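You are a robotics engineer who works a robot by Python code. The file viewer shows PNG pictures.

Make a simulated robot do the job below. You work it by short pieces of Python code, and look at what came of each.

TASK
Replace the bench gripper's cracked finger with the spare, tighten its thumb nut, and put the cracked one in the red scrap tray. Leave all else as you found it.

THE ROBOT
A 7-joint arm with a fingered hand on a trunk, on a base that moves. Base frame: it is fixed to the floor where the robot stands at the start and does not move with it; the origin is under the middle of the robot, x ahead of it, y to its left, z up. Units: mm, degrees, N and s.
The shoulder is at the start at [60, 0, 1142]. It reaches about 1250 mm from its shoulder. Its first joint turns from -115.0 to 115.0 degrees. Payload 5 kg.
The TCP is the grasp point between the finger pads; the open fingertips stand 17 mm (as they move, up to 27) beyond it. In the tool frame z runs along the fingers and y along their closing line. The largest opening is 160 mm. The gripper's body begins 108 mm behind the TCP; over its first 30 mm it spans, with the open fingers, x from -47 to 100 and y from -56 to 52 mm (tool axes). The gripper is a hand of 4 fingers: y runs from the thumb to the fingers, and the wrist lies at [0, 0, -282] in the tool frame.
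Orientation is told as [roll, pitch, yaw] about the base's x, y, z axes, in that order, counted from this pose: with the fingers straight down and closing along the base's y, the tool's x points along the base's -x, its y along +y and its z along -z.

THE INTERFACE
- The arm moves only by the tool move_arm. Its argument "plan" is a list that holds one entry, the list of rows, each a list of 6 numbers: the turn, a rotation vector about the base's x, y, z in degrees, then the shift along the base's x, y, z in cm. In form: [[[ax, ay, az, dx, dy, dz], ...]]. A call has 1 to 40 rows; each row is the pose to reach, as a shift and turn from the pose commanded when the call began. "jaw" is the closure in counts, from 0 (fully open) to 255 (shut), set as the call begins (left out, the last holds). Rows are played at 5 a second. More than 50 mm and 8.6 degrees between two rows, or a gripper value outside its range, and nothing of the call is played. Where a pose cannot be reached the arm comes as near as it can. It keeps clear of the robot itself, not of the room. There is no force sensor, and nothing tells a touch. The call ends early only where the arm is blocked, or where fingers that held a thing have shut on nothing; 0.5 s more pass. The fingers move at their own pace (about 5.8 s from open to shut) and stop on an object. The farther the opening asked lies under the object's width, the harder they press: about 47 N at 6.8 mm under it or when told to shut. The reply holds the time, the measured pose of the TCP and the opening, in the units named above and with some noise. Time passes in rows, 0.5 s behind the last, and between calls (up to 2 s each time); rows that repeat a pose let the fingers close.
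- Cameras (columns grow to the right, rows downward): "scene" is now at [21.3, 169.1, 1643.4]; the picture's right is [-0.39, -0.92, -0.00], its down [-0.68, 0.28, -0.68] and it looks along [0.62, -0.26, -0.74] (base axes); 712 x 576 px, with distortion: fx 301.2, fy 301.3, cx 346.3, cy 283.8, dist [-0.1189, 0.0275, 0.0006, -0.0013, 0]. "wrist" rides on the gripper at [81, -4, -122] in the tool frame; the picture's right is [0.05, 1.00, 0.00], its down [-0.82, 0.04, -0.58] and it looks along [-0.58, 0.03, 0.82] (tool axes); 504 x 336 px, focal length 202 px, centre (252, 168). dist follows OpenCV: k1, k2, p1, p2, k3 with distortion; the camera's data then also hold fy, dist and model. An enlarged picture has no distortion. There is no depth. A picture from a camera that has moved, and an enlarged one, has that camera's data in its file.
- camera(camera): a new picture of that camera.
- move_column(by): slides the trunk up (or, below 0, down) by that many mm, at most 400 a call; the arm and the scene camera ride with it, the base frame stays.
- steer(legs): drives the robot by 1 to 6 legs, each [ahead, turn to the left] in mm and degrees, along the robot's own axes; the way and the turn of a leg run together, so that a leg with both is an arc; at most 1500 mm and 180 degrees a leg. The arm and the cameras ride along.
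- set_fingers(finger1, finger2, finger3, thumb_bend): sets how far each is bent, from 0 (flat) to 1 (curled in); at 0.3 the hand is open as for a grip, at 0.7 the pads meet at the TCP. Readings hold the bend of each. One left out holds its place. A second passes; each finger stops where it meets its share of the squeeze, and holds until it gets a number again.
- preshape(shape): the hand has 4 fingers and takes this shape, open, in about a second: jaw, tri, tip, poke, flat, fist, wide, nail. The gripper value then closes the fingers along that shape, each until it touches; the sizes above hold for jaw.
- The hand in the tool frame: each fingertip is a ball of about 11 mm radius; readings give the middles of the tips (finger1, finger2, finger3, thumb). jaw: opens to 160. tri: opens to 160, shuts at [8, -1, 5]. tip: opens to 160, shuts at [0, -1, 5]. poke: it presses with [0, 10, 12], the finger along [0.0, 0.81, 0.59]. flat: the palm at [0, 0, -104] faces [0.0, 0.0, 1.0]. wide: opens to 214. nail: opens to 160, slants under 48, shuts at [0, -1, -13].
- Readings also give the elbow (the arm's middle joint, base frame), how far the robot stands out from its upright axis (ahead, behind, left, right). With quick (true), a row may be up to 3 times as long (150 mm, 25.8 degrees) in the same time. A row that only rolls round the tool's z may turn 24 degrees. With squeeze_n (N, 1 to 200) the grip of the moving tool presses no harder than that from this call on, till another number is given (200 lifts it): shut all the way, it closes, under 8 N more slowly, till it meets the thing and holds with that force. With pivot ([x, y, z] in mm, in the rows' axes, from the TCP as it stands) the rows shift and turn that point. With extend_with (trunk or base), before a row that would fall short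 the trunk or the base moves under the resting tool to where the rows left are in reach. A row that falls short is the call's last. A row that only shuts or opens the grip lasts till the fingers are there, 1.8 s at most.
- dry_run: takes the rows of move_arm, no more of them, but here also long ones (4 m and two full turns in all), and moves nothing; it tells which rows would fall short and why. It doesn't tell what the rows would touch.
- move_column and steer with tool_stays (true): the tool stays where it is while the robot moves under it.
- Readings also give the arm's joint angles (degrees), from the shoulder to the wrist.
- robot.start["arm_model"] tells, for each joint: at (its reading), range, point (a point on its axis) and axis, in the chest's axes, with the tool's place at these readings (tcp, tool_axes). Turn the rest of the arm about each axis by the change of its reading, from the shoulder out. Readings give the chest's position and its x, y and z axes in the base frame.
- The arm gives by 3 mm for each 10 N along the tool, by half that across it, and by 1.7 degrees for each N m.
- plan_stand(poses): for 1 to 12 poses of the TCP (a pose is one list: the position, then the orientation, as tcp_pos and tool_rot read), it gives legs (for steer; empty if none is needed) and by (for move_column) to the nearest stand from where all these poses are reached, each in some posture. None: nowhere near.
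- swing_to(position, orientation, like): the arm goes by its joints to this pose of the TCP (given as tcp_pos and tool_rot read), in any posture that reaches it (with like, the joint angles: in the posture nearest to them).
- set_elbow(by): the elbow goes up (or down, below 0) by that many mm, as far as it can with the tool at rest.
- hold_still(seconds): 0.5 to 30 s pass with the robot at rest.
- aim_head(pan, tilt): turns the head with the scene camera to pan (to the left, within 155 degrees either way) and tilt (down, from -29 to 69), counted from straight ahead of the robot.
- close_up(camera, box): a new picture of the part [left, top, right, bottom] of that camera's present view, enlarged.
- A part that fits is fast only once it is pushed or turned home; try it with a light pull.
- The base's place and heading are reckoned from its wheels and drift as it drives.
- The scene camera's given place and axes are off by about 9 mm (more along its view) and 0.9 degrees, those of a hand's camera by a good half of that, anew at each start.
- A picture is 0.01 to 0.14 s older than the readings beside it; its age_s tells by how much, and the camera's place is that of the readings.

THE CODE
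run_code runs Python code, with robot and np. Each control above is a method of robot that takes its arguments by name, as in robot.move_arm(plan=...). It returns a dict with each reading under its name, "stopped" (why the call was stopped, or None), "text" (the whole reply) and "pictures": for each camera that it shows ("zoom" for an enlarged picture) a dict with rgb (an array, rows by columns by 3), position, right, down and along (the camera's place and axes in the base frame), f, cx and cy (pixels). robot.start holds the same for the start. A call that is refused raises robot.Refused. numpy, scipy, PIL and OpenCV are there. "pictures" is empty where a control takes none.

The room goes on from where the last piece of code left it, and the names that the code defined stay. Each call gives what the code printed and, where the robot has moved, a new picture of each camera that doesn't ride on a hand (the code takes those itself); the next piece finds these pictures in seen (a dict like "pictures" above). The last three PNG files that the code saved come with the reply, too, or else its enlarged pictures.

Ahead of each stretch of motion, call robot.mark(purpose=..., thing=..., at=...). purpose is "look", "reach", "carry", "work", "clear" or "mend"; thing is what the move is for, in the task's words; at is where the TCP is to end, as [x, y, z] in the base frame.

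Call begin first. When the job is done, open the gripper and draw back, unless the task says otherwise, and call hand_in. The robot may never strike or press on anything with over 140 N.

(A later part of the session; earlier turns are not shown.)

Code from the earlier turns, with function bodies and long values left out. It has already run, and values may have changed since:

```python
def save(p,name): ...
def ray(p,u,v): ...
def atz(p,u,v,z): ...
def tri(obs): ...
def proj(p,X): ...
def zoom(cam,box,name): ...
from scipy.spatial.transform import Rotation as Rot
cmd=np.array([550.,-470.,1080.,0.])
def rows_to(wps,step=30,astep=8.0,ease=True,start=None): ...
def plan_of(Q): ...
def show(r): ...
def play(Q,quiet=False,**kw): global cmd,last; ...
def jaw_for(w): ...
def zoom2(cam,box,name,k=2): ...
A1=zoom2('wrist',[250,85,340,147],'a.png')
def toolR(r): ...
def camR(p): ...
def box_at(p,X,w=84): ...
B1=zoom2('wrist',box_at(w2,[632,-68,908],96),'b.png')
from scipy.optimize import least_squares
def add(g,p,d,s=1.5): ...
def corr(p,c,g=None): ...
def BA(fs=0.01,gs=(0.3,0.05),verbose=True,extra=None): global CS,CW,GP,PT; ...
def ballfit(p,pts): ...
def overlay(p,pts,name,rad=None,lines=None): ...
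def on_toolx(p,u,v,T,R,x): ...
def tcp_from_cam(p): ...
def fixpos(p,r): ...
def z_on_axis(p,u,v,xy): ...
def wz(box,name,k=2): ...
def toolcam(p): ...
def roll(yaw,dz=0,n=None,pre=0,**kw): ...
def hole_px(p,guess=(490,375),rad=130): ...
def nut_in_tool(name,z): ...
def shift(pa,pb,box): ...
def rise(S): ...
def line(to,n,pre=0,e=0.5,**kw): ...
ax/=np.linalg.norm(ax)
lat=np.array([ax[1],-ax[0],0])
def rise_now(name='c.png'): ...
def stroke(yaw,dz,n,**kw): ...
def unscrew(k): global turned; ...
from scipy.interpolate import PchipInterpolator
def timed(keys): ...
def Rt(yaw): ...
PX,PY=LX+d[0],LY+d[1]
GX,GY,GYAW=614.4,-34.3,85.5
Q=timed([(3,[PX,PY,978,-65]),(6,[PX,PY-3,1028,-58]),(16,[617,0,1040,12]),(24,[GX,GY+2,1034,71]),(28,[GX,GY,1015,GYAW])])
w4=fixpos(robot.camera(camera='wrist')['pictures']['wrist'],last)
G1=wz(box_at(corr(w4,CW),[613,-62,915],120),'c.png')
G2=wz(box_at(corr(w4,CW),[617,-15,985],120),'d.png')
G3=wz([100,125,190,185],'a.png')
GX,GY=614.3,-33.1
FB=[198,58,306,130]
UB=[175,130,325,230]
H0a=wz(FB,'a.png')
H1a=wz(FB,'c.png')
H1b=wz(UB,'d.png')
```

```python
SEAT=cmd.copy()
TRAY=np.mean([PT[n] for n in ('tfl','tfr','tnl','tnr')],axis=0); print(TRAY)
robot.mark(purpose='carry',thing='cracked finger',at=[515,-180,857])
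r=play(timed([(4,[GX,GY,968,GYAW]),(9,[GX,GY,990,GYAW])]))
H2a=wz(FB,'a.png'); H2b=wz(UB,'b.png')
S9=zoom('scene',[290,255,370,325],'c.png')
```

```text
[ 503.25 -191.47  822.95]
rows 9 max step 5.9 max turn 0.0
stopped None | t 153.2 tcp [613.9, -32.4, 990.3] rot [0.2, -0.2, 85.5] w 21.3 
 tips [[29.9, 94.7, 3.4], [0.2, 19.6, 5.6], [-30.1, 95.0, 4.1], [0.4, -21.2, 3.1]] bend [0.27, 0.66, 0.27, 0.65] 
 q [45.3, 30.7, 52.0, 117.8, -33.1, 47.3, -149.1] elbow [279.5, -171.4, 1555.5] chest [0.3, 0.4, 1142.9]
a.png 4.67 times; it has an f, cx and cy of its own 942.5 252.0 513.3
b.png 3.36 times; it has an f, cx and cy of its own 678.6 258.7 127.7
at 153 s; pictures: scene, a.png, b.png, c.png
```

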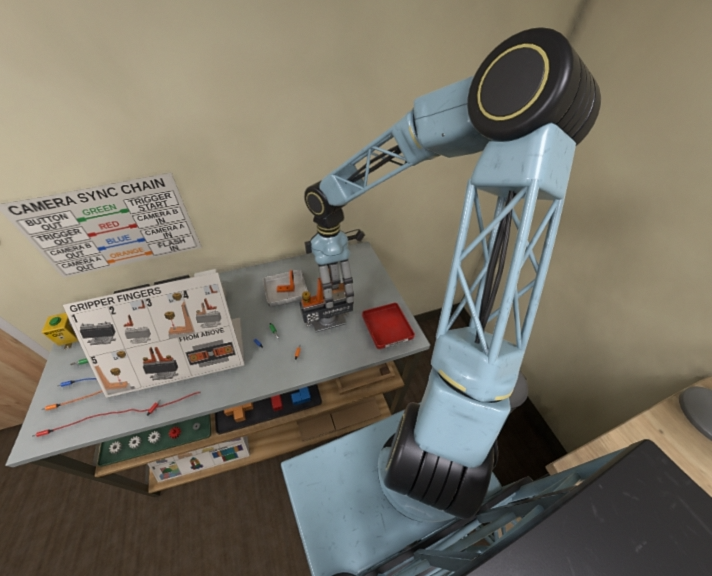

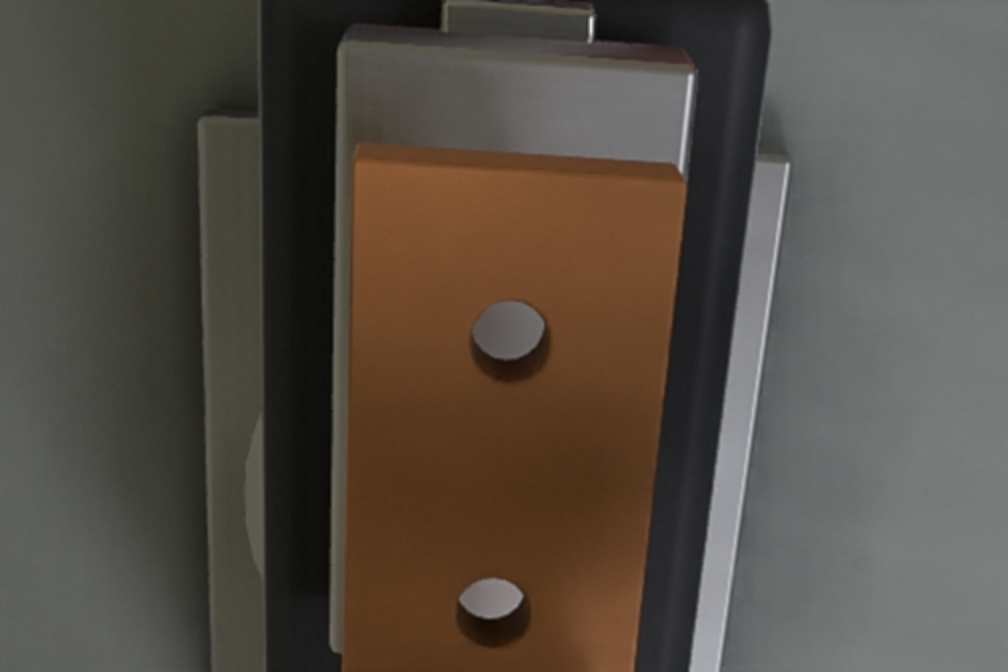

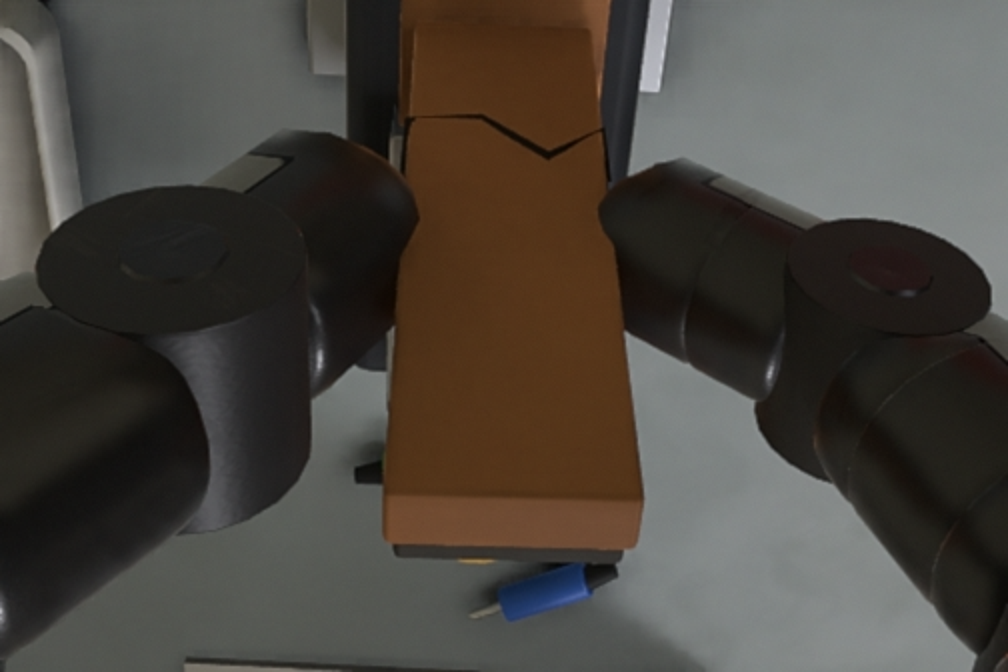

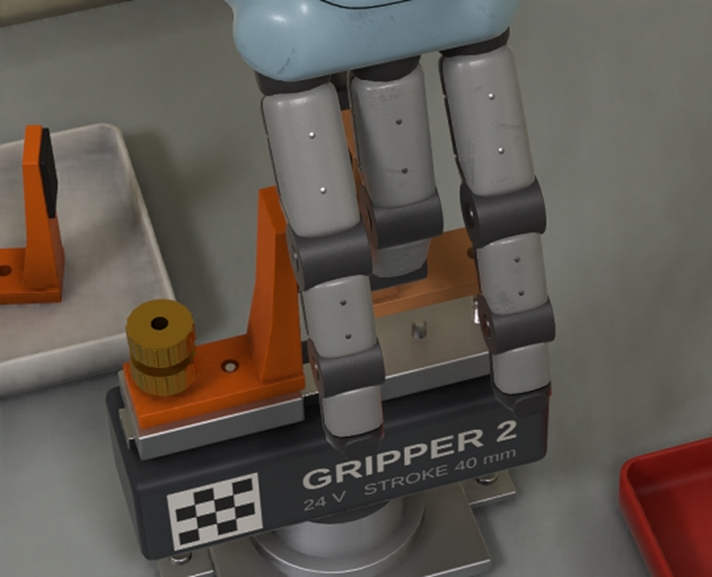

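```python
N0=np.r_[611.1,-79.6,0]
def boxd(P,c,h):
    L=np.c_[(P-N0)@ax,(P-N0)@lat,P[:,2]]; d=np.abs(L-c)-h
    return np.linalg.norm(np.maximum(d,0),axis=1)+np.minimum(d.max(axis=1),0)
BOXES=dict(upL=([80,0,955],[10,12,40]),nutL=([126,0,932],[12.5,12.5,17.5]),footL=([106,0,911],[33,14,4.5]),body=([63,0,880],[88,24,27.5]),stud=([0,0,916],[3,3,9]))
def seg(a,b,r,n=6): return [list(np.array(a)+(np.array(b)-np.array(a))*t)+[r] for t in np.linspace(0,1,n)]
def hand_spheres(w=40,part=False):
    S=[]
    for x in (30,-30):
        S+=seg([x,40,-104],[x,79,-65],13)+seg([x,79,-65],[x,125,-15],13)+seg([x,72,-58],[x,95,5],13)
    S+=seg([0,40,-104],[0,62,-53],13)+seg([0,62,-53],[0,w/2+27,-14],13)+seg([0,w/2+27,-14],[0,w/2+11,6],14,3)
    S+=seg([0,-40,-104],[0,-66,-55],17)+seg([0,-66,-55],[0,-w/2-22,-19],16)+seg([0,-w/2-22,-19],[0,-w/2-13,4],15,3)
    S+=[[x,y,-125,21] for x in(-30,0,30,81) for y in(-35,0,35)]
    if part: S+=[[x,y,49,4] for x in np.linspace(-2,57,9) for y in(-11,0,11)]+seg([-2,-6,-29],[-2,-6,45],7,8)+seg([-2,6,-29],[-2,6,45],7,8)
    return np.array(S,float)
def clearance(Q,w=40,part=False,boxes=None):
    S=hand_spheres(w,part); out={}
    Qa=np.vstack([cmd[:4],np.array(Q)[:,:4]]); Qa=np.array([Qa[i]+(Qa[i+1]-Qa[i])*t for i in range(len(Qa)-1) for t in(0,.5)]+[Qa[-1]])
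    for n,(c,h) in (boxes or BOXES).items():
        d=[(boxd(q[:3]+S[:,:3]@Rt(q[3]).T,np.array(c),np.array(h))-S[:,3]).min() for q in Qa]; out[n]=(round(min(d),1),np.argmin(d)/2)
    print({k:(float(a),float(b)) for k,(a,b) in out.items()}); return min(v[0] for v in out.values())
Q=timed([(4,[592,-85,992,72]),(9,[545,-165,950,36]),(13,[528,-187,888,13]),(16,[528,-187,864,10])])
assert clearance(Q,24,True)>8
r=play(Q)
w5=fixpos(robot.camera(camera='wrist')['pictures']['wrist'],last); save(w5,'a.png')
H3a=wz(FB,'b.png')
S10=zoom('scene',[345,270,430,355],'c.png')
```

```text
rows 16 max step 23.4 max turn 8.0
{'upL': (11.6, 0.0), 'nutL': (57.9, 0.0), 'footL': (31.3, 0.0), 'body': (26.6, 5.5), 'stud': (12.0, 0.0)}
stopped None | t 156.8 tcp [528.0, -185.8, 864.8] rot [0.1, 0.1, 10.1] w 21.3 
 tips [[29.9, 94.7, 3.4], [0.2, 19.6, 5.6], [-30.1, 95.0, 4.1], [0.4, -21.2, 3.1]] bend [0.27, 0.66, 0.26, 0.65] 
 q [41.6, 31.9, 23.4, 127.3, -28.9, 26.0, -95.2] elbow [295.0, -185.6, 1546.2] chest [0.1, 0.5, 1142.9]
b.png 4.67 times; it has an f, cx and cy of its own 942.5 252.0 513.3
at 157 s; pictures: scene, a.png, b.png, c.png
```

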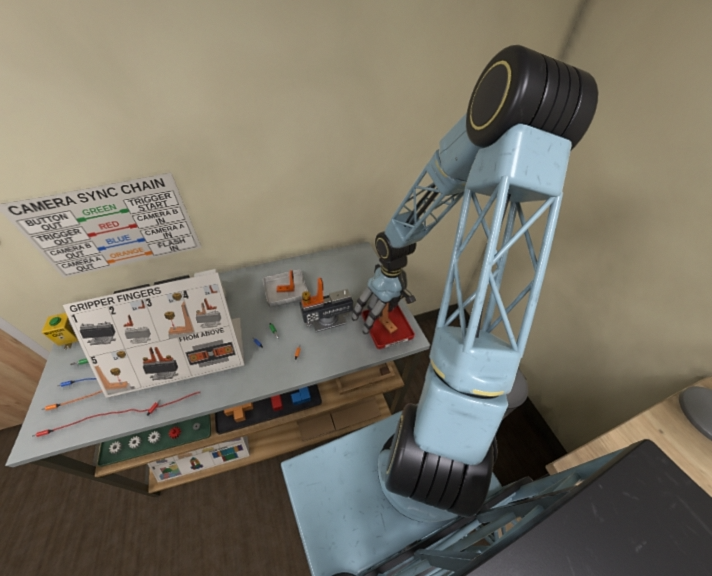

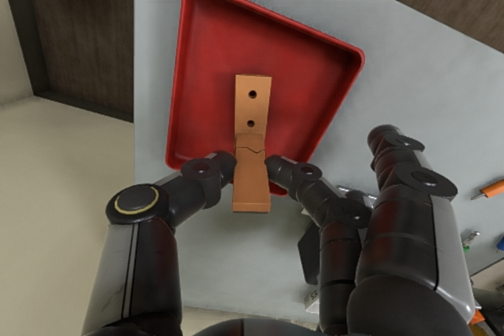

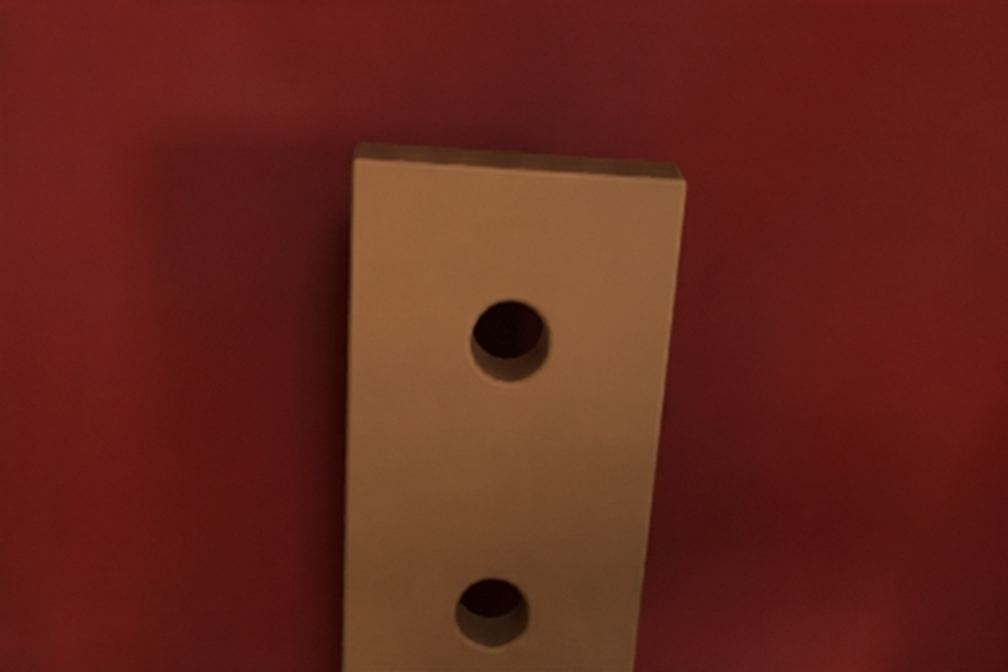

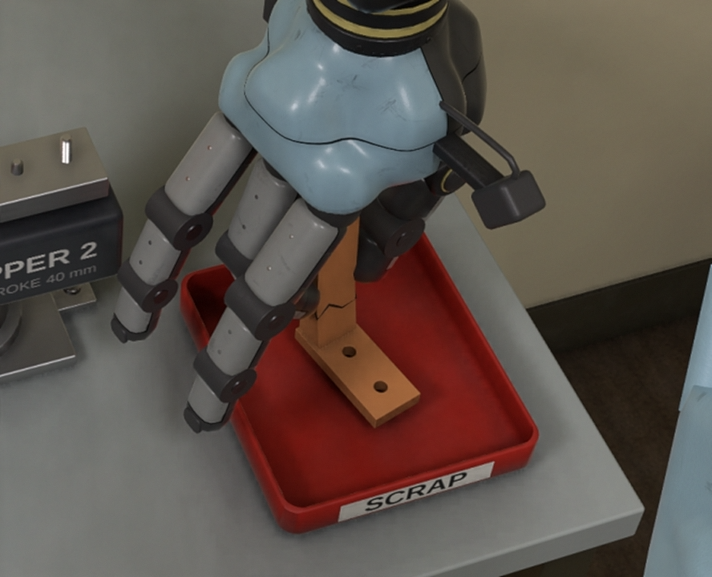

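```python
r=play(timed([(4,[528,-187,854.3,10])]))
H4a=wz(FB,'b.png'); print(shift(H3a,H4a,(450,280,570,400)))
robot.mark(purpose='clear',thing='cracked finger',at=[528,-187,855])
r=play([cmd],jaw=jaw_for(44))
H5a=wz(FB,'b.png'); s=shift(H3a,H5a,(450,280,570,400)); print(s)
assert s[2]>0.6 and np.abs(s[:2]).max()<28
SX,SY,SYAW=789.9,55.2,-109.8
robot.mark(purpose='reach',thing='spare finger',at=[SX,SY,855])
Q=timed([(4,[528,-187,925,10]),(8,[560,-180,1020,-12]),(13,[680,-120,1035,-50]),(18,[772,5,1005,-88]),(22,[SX,SY,945,-107]),(25,[SX,SY,910.3,SYAW])])
assert clearance(Q,44)>12
r=play(Q)
w6=fixpos(robot.camera(camera='wrist')['pictures']['wrist'],last)
J1=wz(box_at(corr(w4,CW),[613,-62,915],120),'a.png')
J2=wz(box_at(corr(w4,CW),[617,-15,985],120),'b.png')
S11=zoom('scene',[295,270,360,325],'c.png')
```

```text
rows 4 max step 3.3 max turn 0.0
stopped None | t 157.9 tcp [527.5, -184.8, 854.7] rot [0.1, 0.1, 10.2] w 21.3 
 tips [[29.9, 94.7, 3.4], [0.2, 19.6, 5.6], [-30.1, 95.0, 4.1], [0.4, -21.2, 3.1]] bend [0.27, 0.66, 0.26, 0.65] 
 q [40.7, 32.9, 22.3, 127.4, -29.7, 24.8, -94.5] elbow [303.0, -186.2, 1540.0] chest [0.3, 0.4, 1142.9]
b.png 4.67 times; it has an f, cx and cy of its own 942.5 252.0 513.3
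[ 0.79 -1.    1.  ]
stopped None | t 159.5 tcp [527.4, -184.8, 854.6] rot [0.1, 0.1, 10.2] w 45.1 
 tips [[29.4, 123.6, -13.0], [-0.4, 31.7, 6.4], [-29.6, 125.8, -15.5], [0.1, -34.9, 3.6]] bend [0.02, 0.59, 0.01, 0.59] 
 q [40.8, 32.9, 22.3, 127.4, -29.8, 24.8, -94.4] elbow [300.7, -186.9, 1538.2] chest [0.2, 0.4, 1142.9]
b.png 4.67 times; it has an f, cx and cy of its own 942.5 252.0 513.3
[ 6.4  -1.63  0.99]
rows 25 max step 36.3 max turn 8.2
{'upL': (43.8, 10.0), 'nutL': (79.8, 25.0), 'footL': (72.4, 2.5), 'body': (28.1, 0.0), 'stud': (49.8, 5.5)}
stopped None | t 165.0 tcp [789.3, 55.1, 910.4] rot [-0.1, 0.0, -110.0] w 45.3 
 tips [[30.0, 121.7, -12.3], [-0.4, 31.7, 6.4], [-29.6, 124.5, -14.1], [0.1, -34.9, 3.6]] bend [0.03, 0.59, 0.01, 0.59] 
 q [0.7, 42.9, 7.3, 91.1, -6.8, 46.5, 29.4] elbow [430.1, 2.0, 1481.7] chest [-0.0, 0.6, 1142.7]
a.png 4.20 times; it has an f, cx and cy of its own 848.3 256.2 470.4
b.png 4.20 times; it has an f, cx and cy of its own 848.3 268.8 168.0
at 165 s; pictures: scene, a.png, b.png, c.png
```

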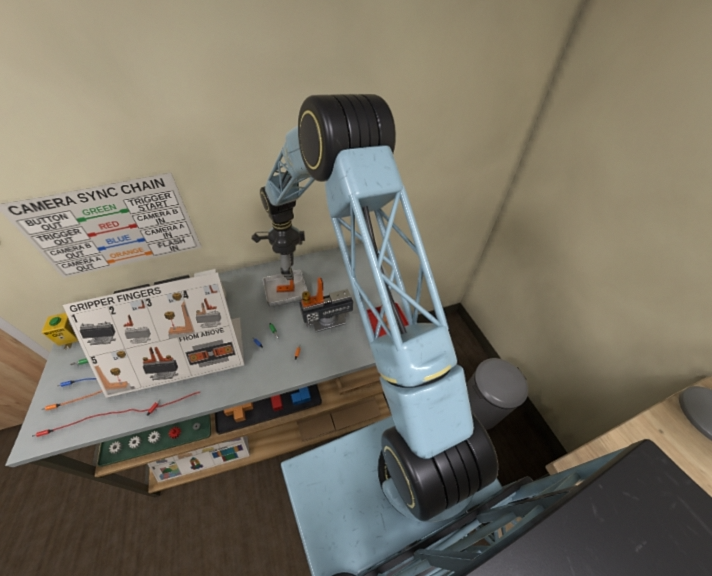

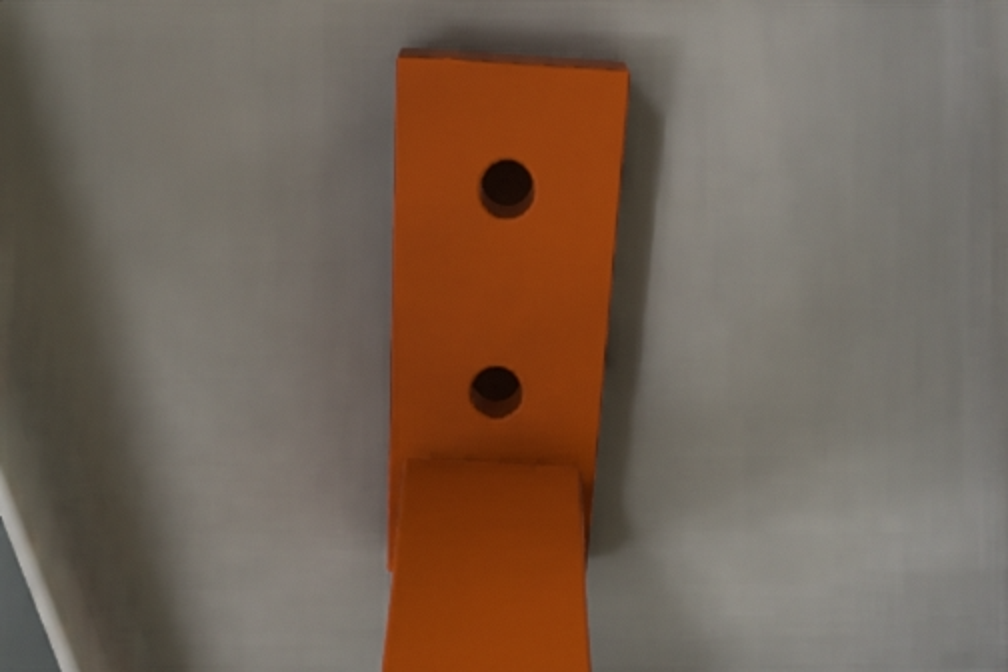

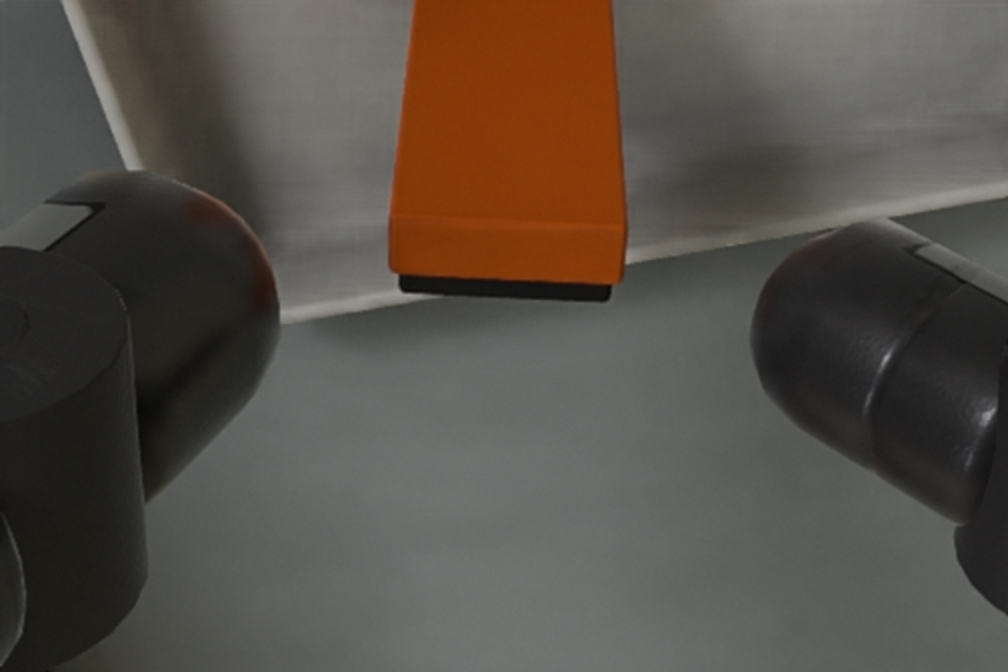

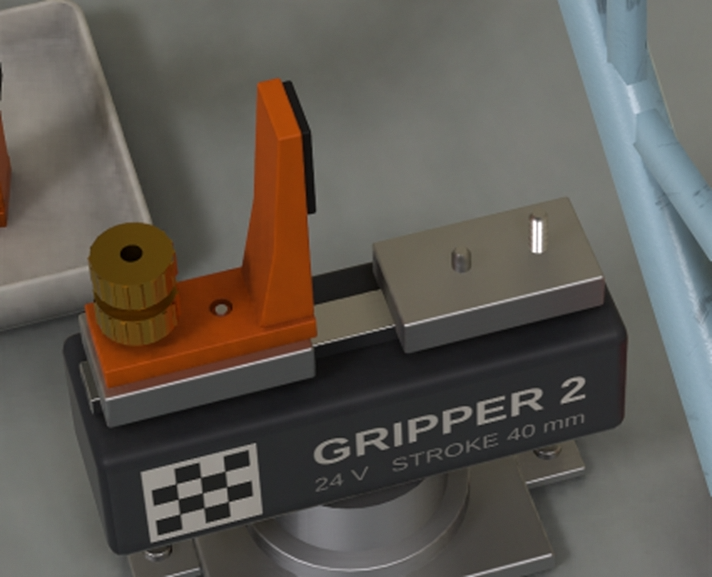

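```python
# part frame = tool-like axes, origin at the stud hole's top centre
MODEL=dict(h1=[0,0,0],h2=[-25,0,0],e1=[13.6,-13.9,0],e2=[13.6,13.9,0],tb1=[-44.7,-11.9,-79.7],tb2=[-44.7,11.9,-79.7],tf1=[-51,-11.9,-79.7],tf2=[-51,11.9,-79.7])
def fitpart(obs,x0=(46,0,45,0,0,0),pr=3.0,model=None):
    model=model or MODEL
    def res(x):
        R=Rot.from_rotvec(np.radians(x[3:])).as_matrix()
        return np.r_[np.ravel([(proj(toolcam(p),x[:3]+R@model[n])-[u,v])/(0.8 if n[0]=='h' else 1.5) for p,n,u,v in obs]),x[3:]/pr]
    s=least_squares(res,np.array(x0,float)); print('pose',s.x,'sd',np.sqrt(np.diag(np.linalg.inv(s.jac.T@s.jac))),'rms',np.sqrt(np.mean(s.fun**2)).round(2)); return s.x
xg=fitpart([(G1,'h2',496,404.5),(G1,'e1',399,73),(G1,'e2',630,88),(G2,'tb1',405,237),(G2,'tb2',640,245),(G2,'tf1',402,288),(G2,'tf2',634,299)])
xo=fitpart([(H2a,'h1',510.5,339.5),(H2a,'h2',493.5,611),(H2a,'e1',354,159),(H2a,'e2',686,180),(H2b,'tb1',384,494),(H2b,'tb2',644,500),(H2b,'tf1',383,545),(H2b,'tf2',638,551)])
xj=fitpart([(J1,'h1',507,188.5),(J1,'h2',495.5,392),(J1,'e1',397,57),(J1,'e2',629,70),(J2,'tb1',390,215),(J2,'tb2',628,226),(J2,'tf1',388,272),(J2,'tf2',623,284)])
```

```text
pose [45.4   0.04 99.36  0.16  0.17 -0.08] sd [0.14 0.09 0.45 0.13 0.21 0.21] rms 0.49
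pose [45.57 -0.21 43.01  1.07 -0.15  0.03] sd [0.07 0.05 0.18 0.1  0.21 0.15] rms 0.55
pose [47.12 -1.22 98.94 -0.   -0.53 -0.12] sd [0.12 0.07 0.44 0.13 0.21 0.2 ] rms 0.76
at 165 s; pictures: none, as the robot has not moved
```

```python
d=Rt(SYAW)@[1.8,-1.45,55.8]; G=cmd[:3]+d; print(G)
r=play(timed([(3,[G[0],G[1],883,SYAW]),(6,[G[0],G[1],G[2],SYAW])]),jaw=jaw_for(36))
K0a=wz(FB,'c.png')
r=play([cmd],jaw=255,squeeze_n=25)
K1a=wz(FB,'a.png'); K1b=wz(UB,'b.png')
```

```text
[789.15  57.38 854.5 ]
rows 6 max step 11.7 max turn 0.0
stopped None | t 166.5 tcp [788.9, 58.6, 854.2] rot [-0.2, -0.1, -109.9] w 35.2 
 tips [[30.1, 125.0, -15.2], [-0.1, 28.0, 6.0], [-30.2, 125.3, -14.9], [0.0, -29.8, 4.6]] bend [0.02, 0.61, 0.02, 0.61] 
 q [0.0, 47.0, 6.5, 91.7, -7.1, 41.9, 29.7] elbow [452.2, 4.4, 1451.0] chest [0.3, 0.6, 1142.6]
c.png 4.67 times; it has an f, cx and cy of its own 942.5 252.0 513.3
stopped None | t 168.0 tcp [789.0, 58.8, 854.4] rot [-0.1, -0.1, -109.9] w 20.4 
 tips [[30.2, 111.9, -4.5], [0.0, 20.4, 6.0], [-30.0, 112.6, -5.2], [0.5, -21.2, 3.3]] bend [0.12, 0.66, 0.12, 0.65] 
 q [0.0, 47.0, 6.5, 91.7, -7.1, 41.9, 29.8] elbow [452.2, 4.4, 1451.0] chest [0.3, 0.6, 1142.6]
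a.png 4.67 times; it has an f, cx and cy of its own 942.5 252.0 513.3
b.png 3.36 times; it has an f, cx and cy of its own 678.6 258.7 127.7
at 168 s; pictures: scene, c.png, a.png, b.png
```

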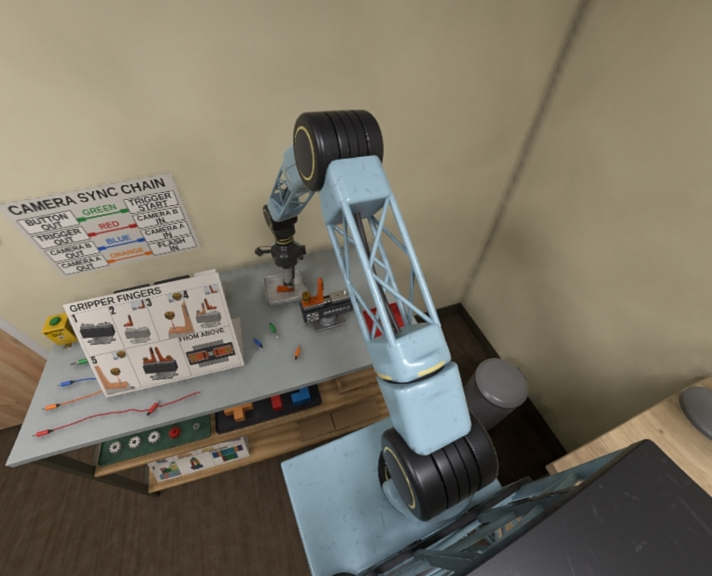

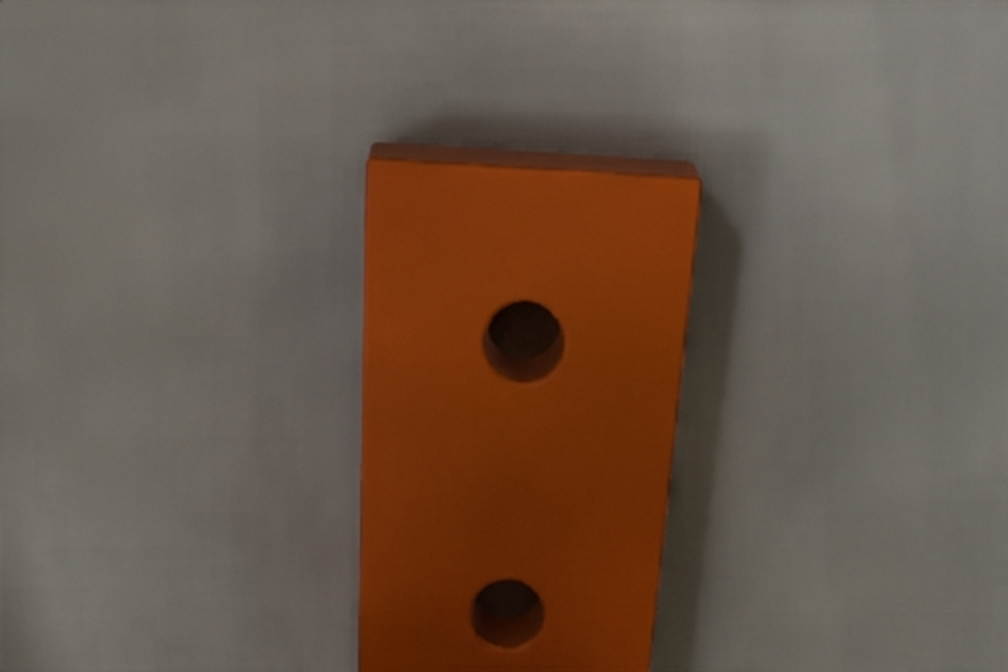

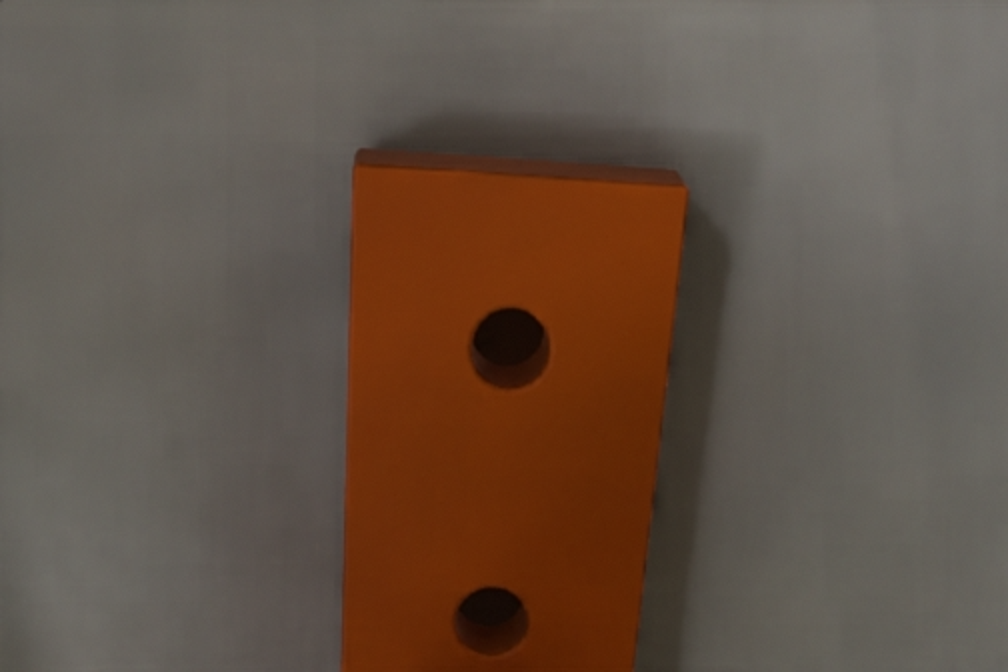

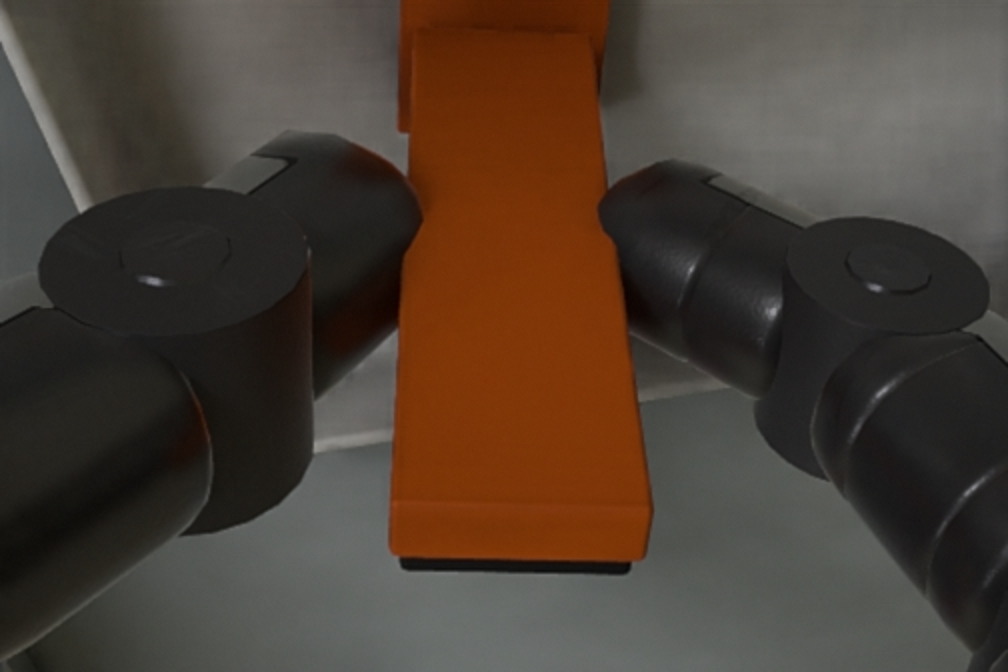

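```python
robot.mark(purpose='carry',thing='spare finger',at=[GX,GY,960])
Q=timed([(4,[G[0],G[1],905,SYAW]),(7,[782,44,975,-96]),(13,[750,2,1035,-50]),(21,[685,-45,1045,13]),(28,[630,-52,1025,67]),(32,[616,-41,1003,84]),(35,[GX,GY,990,GYAW])])
print(robot.dry_run(plan=plan_of(Q))['text'])
assert clearance(Q,24,True)>8
r=play(Q)
K2a=wz(FB,'a.png'); K2b=wz(UB,'b.png')
S12=zoom('scene',[290,255,370,325],'c.png')
for b in ((310,10,400,90),(640,25,730,110),(180,90,250,150),(430,0,610,45)): print(shift(H2a,K2a,b))
```

```text
rows 35 max step 27.4 max turn 8.5
every row is in reach
fingertips at the last pose, as now bent (base frame): [[500.0, -53.0, 995.0], [594.0, -31.0, 984.0], [505.0, 6.0, 995.0], [635.0, -34.0, 987.0]]
{'upL': (11.6, 35.0), 'nutL': (57.9, 35.0), 'footL': (31.3, 35.0), 'body': (29.5, 35.0), 'stud': (12.0, 35.0)}
stopped None | t 175.5 tcp [613.5, -32.3, 989.3] rot [0.0, 0.0, 85.3] w 20.6 
 tips [[29.4, 93.4, 4.0], [0.0, 20.4, 6.0], [-29.9, 94.1, 4.7], [0.5, -21.2, 3.3]] bend [0.28, 0.66, 0.27, 0.65] 
 q [47.0, 31.7, 54.6, 117.9, -35.1, 48.1, -147.1] elbow [280.2, -184.6, 1554.4] chest [0.1, 0.5, 1142.4]
a.png 4.67 times; it has an f, cx and cy of its own 942.5 252.0 513.3
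b.png 3.36 times; it has an f, cx and cy of its own 678.6 258.7 127.7
[-1.24 -5.02  1.  ]
[-1.88 -6.32  1.  ]
[ 2.88 -2.08  0.99]
[-1.88  0.    0.77]
at 176 s; pictures: scene, a.png, b.png, c.png
```

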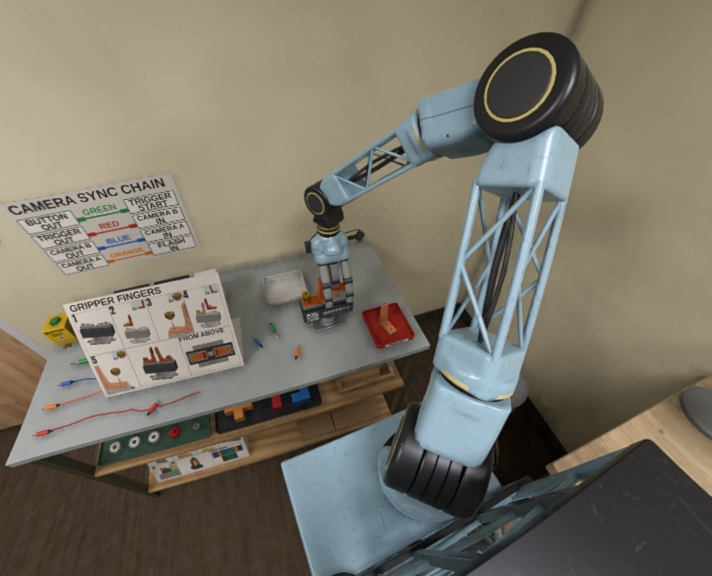

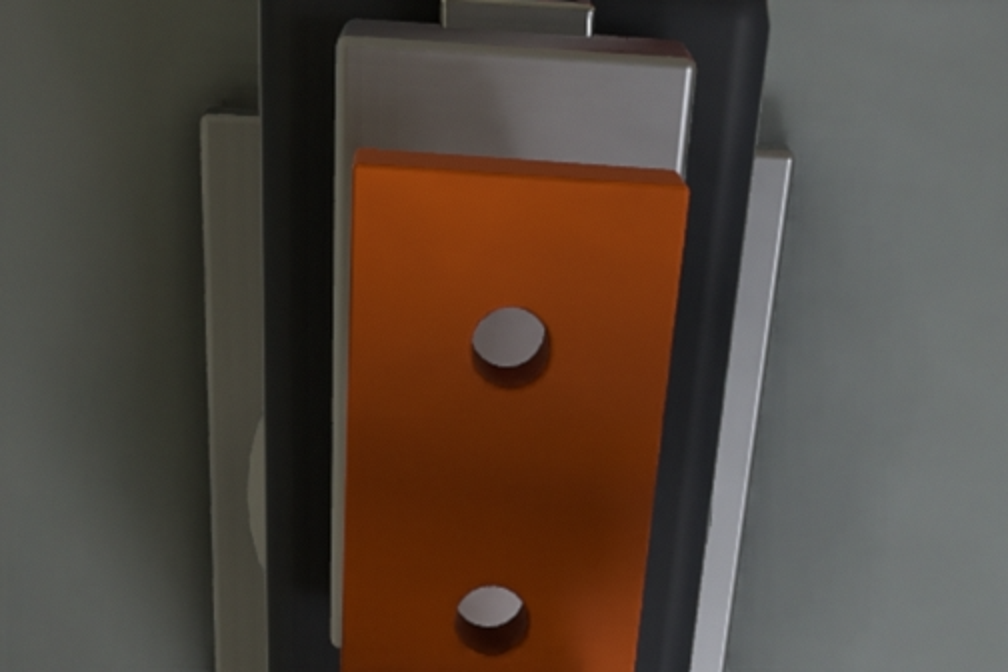

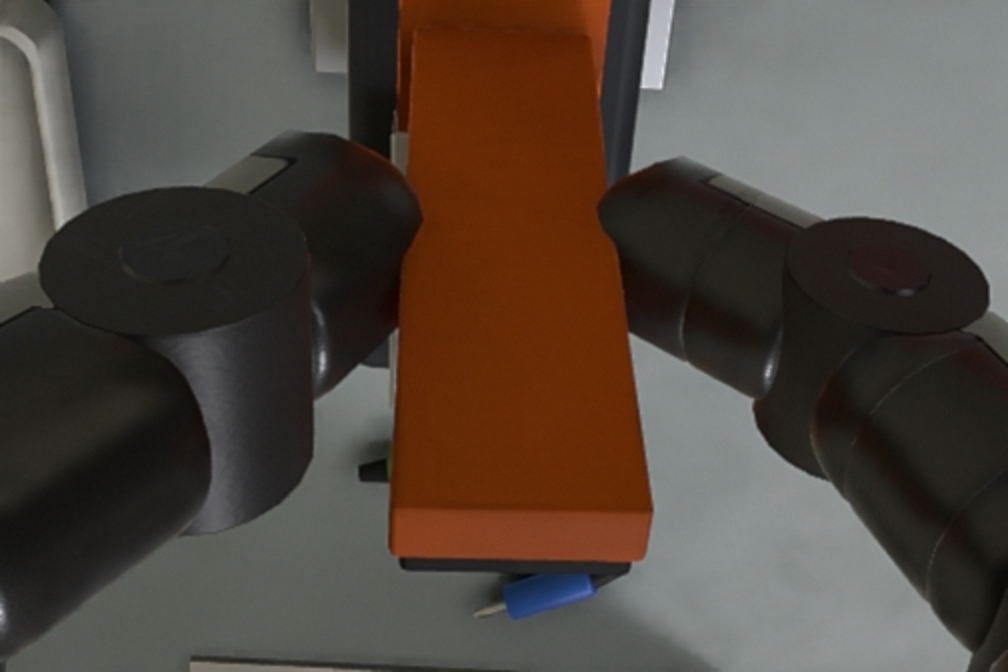

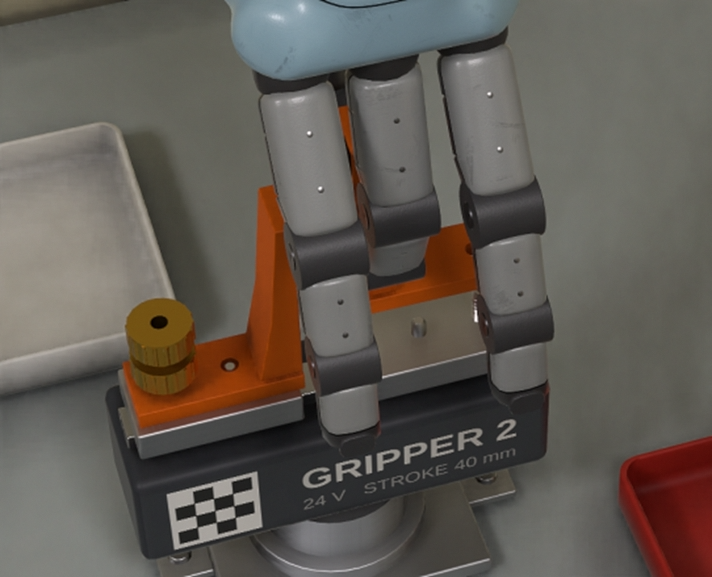

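```python
xs=fitpart([(K2a,'h1',511,347.5),(K2a,'h2',492,620),(K2a,'e1',354,165),(K2a,'e2',689,187),(K2b,'tb1',391,506),(K2b,'tb2',653,511),(K2b,'tf1',389,557),(K2b,'tf2',646,562)])
zs=51.2
stud0=atz(toolcam(H1a),516,360,zs-17.3); pin0=atz(toolcam(H1a),498,602,zs-7)
c1=atz(toolcam(H1a),318,107,zs); c2=atz(toolcam(H1a),729,137,zs); c3=atz(toolcam(H1b),379,77,zs); c4=atz(toolcam(H1b),623,89,zs)
print(stud0,pin0,c1,c2,c3,c4)
O=np.r_[stud0[:2],zs-8]
SL=dict(c1=c1-O,c2=c2-O,c3=c3-O,c4=c4-O,hs=stud0-O,hp=pin0-O)
zp=zs+907.4-806
SL['p1']=atz(toolcam(H1a),172,165,zp)-O; SL['p2']=atz(toolcam(H1a),820,213,zp)-O; SL['p4']=atz(toolcam(H1b),672,157,zp)-O
print(SL)
x2=fitpart([(H2a,'c1',337,42),(H2a,'c2',696,69),(H2a,'c3',330,651),(H2a,'p1',198,117),(H2a,'p2',790,161),(H2b,'p4',659,93)],x0=(46,0,73,0,0,0),pr=0.3,model=SL)
x3=fitpart([(K2a,'c1',335.8,37),(K2a,'c2',694.1,62.7),(K2a,'c3',330,646),(K2a,'p1',200.9,114.9),(K2a,'p2',793,157),(K2b,'p4',663,89)],x0=(46,0,73,0,0,0),pr=0.3,model=SL)
def at(x,m): return x[:3]+Rot.from_rotvec(np.radians(x[3:])).as_matrix()@np.array(m,float)
print('hole bottom',at(xs,[0,0,8]),at(xs,[-25,0,8]),'stud top',at(x3,SL['hs']),'pin top',at(x3,SL['hp']))
```

```text
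pose [45.26 -0.16 41.72  1.76 -0.47  0.41] sd [0.07 0.05 0.17 0.1  0.21 0.15] rms 0.53
[46.25  0.13 33.9 ] [21.03  0.18 44.2 ] [ 61.66 -17.61  51.2 ] [61.44 17.74 51.2 ] [ -2.31 -17.91  51.2 ] [-2.19 17.69 51.2 ]
{'c1': array([ 15.41, -17.75,   8.  ]), 'c2': array([15.19, 17.61,  8.  ]), 'c3': array([-48.56, -18.04,   8.  ]), 'c4': array([-48.45,  17.56,   8.  ]), 'hs': array([ 0. ,  0. , -9.3]), 'hp': array([-25.23,   0.05,   1.  ]), 'p1': array([ -8.66, -45.09, 109.4 ]), 'p2': array([ -9.42,  44.14, 109.4 ]), 'p4': array([-117.97,   43.77,  109.4 ])}
pose [47.51 -0.18 73.4   0.02  0.02 -0.02] sd [0.12 0.1  0.48 0.09 0.08 0.1 ] rms 0.29
pose [47.9  -0.35 74.03 -0.25  0.03 -0.23] sd [0.12 0.1  0.48 0.09 0.08 0.1 ] rms 0.37
hole bottom [45.2  -0.4  49.72] [20.2  -0.58 49.51] stud top [47.9  -0.39 64.73] pin top [22.68 -0.2  75.05]
at 176 s; pictures: none, as the robot has not moved
```

```python
def pad(q): q=list(q); return np.array(q+[0.]*(6-len(q)),float)
cmd=pad(cmd)
def Rp(q): return Rt(q[3])@Rot.from_euler('XY',[q[4],q[5]],degrees=True).as_matrix()
def plan_of(Q):
    return [[[float(x) for x in np.r_[Rot.from_matrix(Rp(q)@Rp(cmd).T).as_rotvec(degrees=True),(q[:3]-cmd[:3])/10]] for q in Q]]
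def timed(keys):
    T=[-1,0]+[k[0] for k in keys]+[keys[-1][0]+1]; P=np.array([cmd,cmd]+[pad(k[1]) for k in keys]+[pad(keys[-1][1])],float)
    Q=PchipInterpolator(T,P,axis=0)(np.arange(1,keys[-1][0]+1)); D=np.diff(np.vstack([cmd,Q]),axis=0)
    print('rows',len(Q),'max step',np.linalg.norm(D[:,:3],axis=1).max().round(1),'max turn',np.linalg.norm(D[:,3:],axis=1).max().round(1))
    return Q
def H(p,R): M=np.eye(4); M[:3,:3]=R; M[:3,3]=p; return M
def Hx(x): return H(x[:3],Rot.from_rotvec(np.radians(x[3:])).as_matrix())
def to_pose(M,yaw0):
    s=least_squares(lambda a: Rot.from_matrix(Rp(np.r_[0,0,0,a]).T@M[:3,:3]).as_rotvec(degrees=True),[yaw0,0,0]); return np.r_[M[:3,3],s.x]
def target(xslide,xpart,h): return to_pose(H(cmd[:3],Rp(cmd))@Hx(xslide)@H([0,0,-h],np.eye(3))@np.linalg.inv(Hx(xpart)),cmd[3])
t=target(x3,xs,20); print(t)
r=play(timed([(4,t)]))
K3a=wz(FB,'a.png'); K3b=wz(UB,'b.png')
K3c=wz([232,81,274,109],'c.png')
```

```text
[615.34 -35.45 977.28  86.13  -2.01   0.49]
rows 4 max step 4.5 max turn 0.7
stopped None | t 176.7 tcp [615.9, -33.9, 976.9] rot [1.9, 0.4, 85.9] w 20.6 
 tips [[29.4, 93.4, 4.0], [0.0, 20.4, 6.0], [-29.9, 94.1, 4.7], [0.5, -21.2, 3.3]] bend [0.28, 0.66, 0.27, 0.65] 
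 q [45.6, 33.6, 53.2, 116.9, -36.0, 49.4, -147.1] elbow [291.8, -191.6, 1541.6] chest [0.0, -0.4, 1141.0]
a.png 4.67 times; it has an f, cx and cy of its own 942.5 252.0 513.3
b.png 3.36 times; it has an f, cx and cy of its own 678.6 258.7 127.7
c.png 12.00 times; it has an f, cx and cy of its own 2423.6 240.0 1044.0
at 177 s; pictures: scene, a.png, b.png, c.png
```

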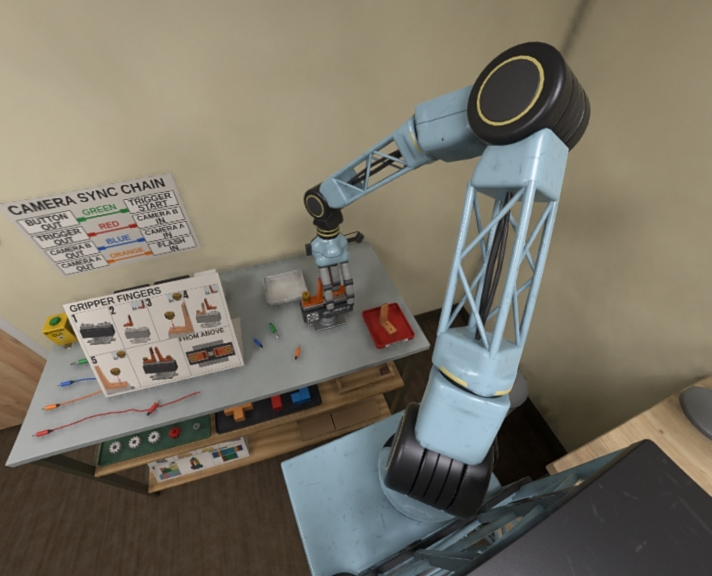

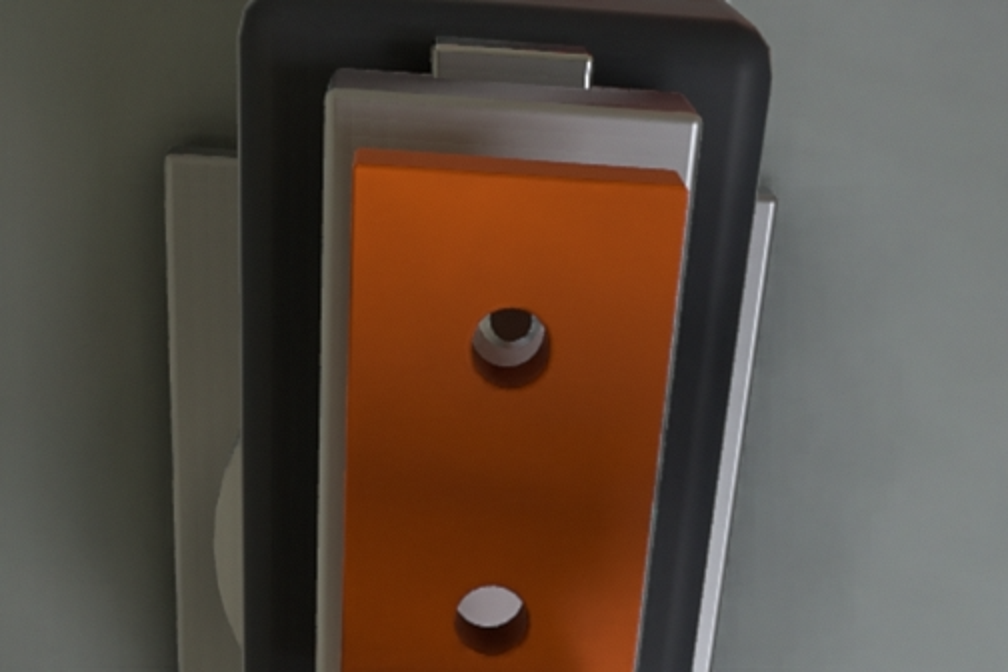

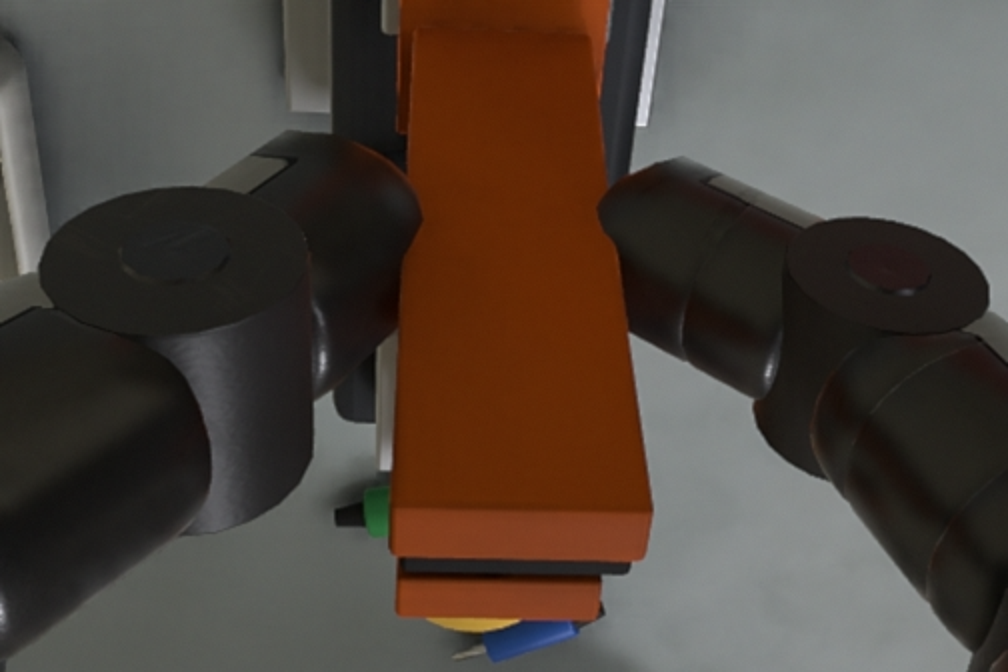

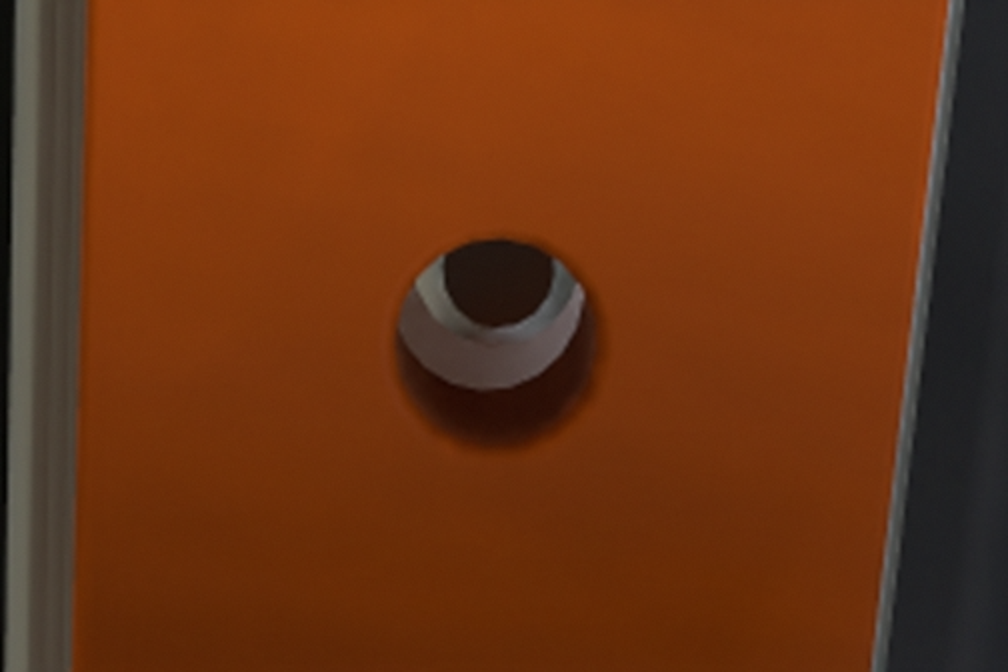

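```python
x4=fitpart([(K3a,'c1',325,90),(K3a,'c2',701,117),(K3b,'c3',382,34),(K3a,'p1',164,155),(K3a,'p2',776,201),(K3b,'p4',646,126),(K3c,'hs',498,271)],x0=(46,0,62,1.7,-.5,.4),pr=3,model=SL)
print(xs)
t=target(x4,xs,9); print(t)
r=play(timed([(2,target(x4,xs,17.5)),(6,t)]))
K4a=wz(FB,'a.png'); K4b=wz(UB,'b.png')
K4c=wz([205,80,295,140],'c.png')
print(shift(K3b,K4b,(400,490,640,562)),shift(K3a,K4a,(356,152,420,200)))
```

```text
pose [45.01 -0.3  60.78  1.59 -0.36  0.31] sd [0.11 0.03 0.45 0.07 0.06 0.1 ] rms 0.44
[45.26 -0.16 41.72  1.76 -0.47  0.41]
[614.94 -35.24 967.13  86.23  -2.18   0.6 ]
rows 6 max step 2.9 max turn 0.1
stopped None | t 178.4 tcp [614.6, -35.3, 967.2] rot [2.4, 0.6, 86.4] w 20.6 
 tips [[29.4, 93.4, 4.0], [0.0, 20.4, 6.0], [-29.9, 94.1, 4.7], [0.5, -21.2, 3.3]] bend [0.28, 0.66, 0.27, 0.65] 
 q [44.7, 34.6, 52.4, 116.8, -36.9, 49.5, -146.9] elbow [300.6, -192.8, 1536.9] chest [-0.2, -0.3, 1141.0]
a.png 4.67 times; it has an f, cx and cy of its own 942.5 252.0 513.3
b.png 3.36 times; it has an f, cx and cy of its own 678.6 258.7 127.7
c.png 5.60 times; it has an f, cx and cy of its own 1131.0 263.2 492.8
[ 0.84 -2.74  0.98] [0.1  4.02 0.98]
at 178 s; pictures: scene, a.png, b.png, c.png
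```

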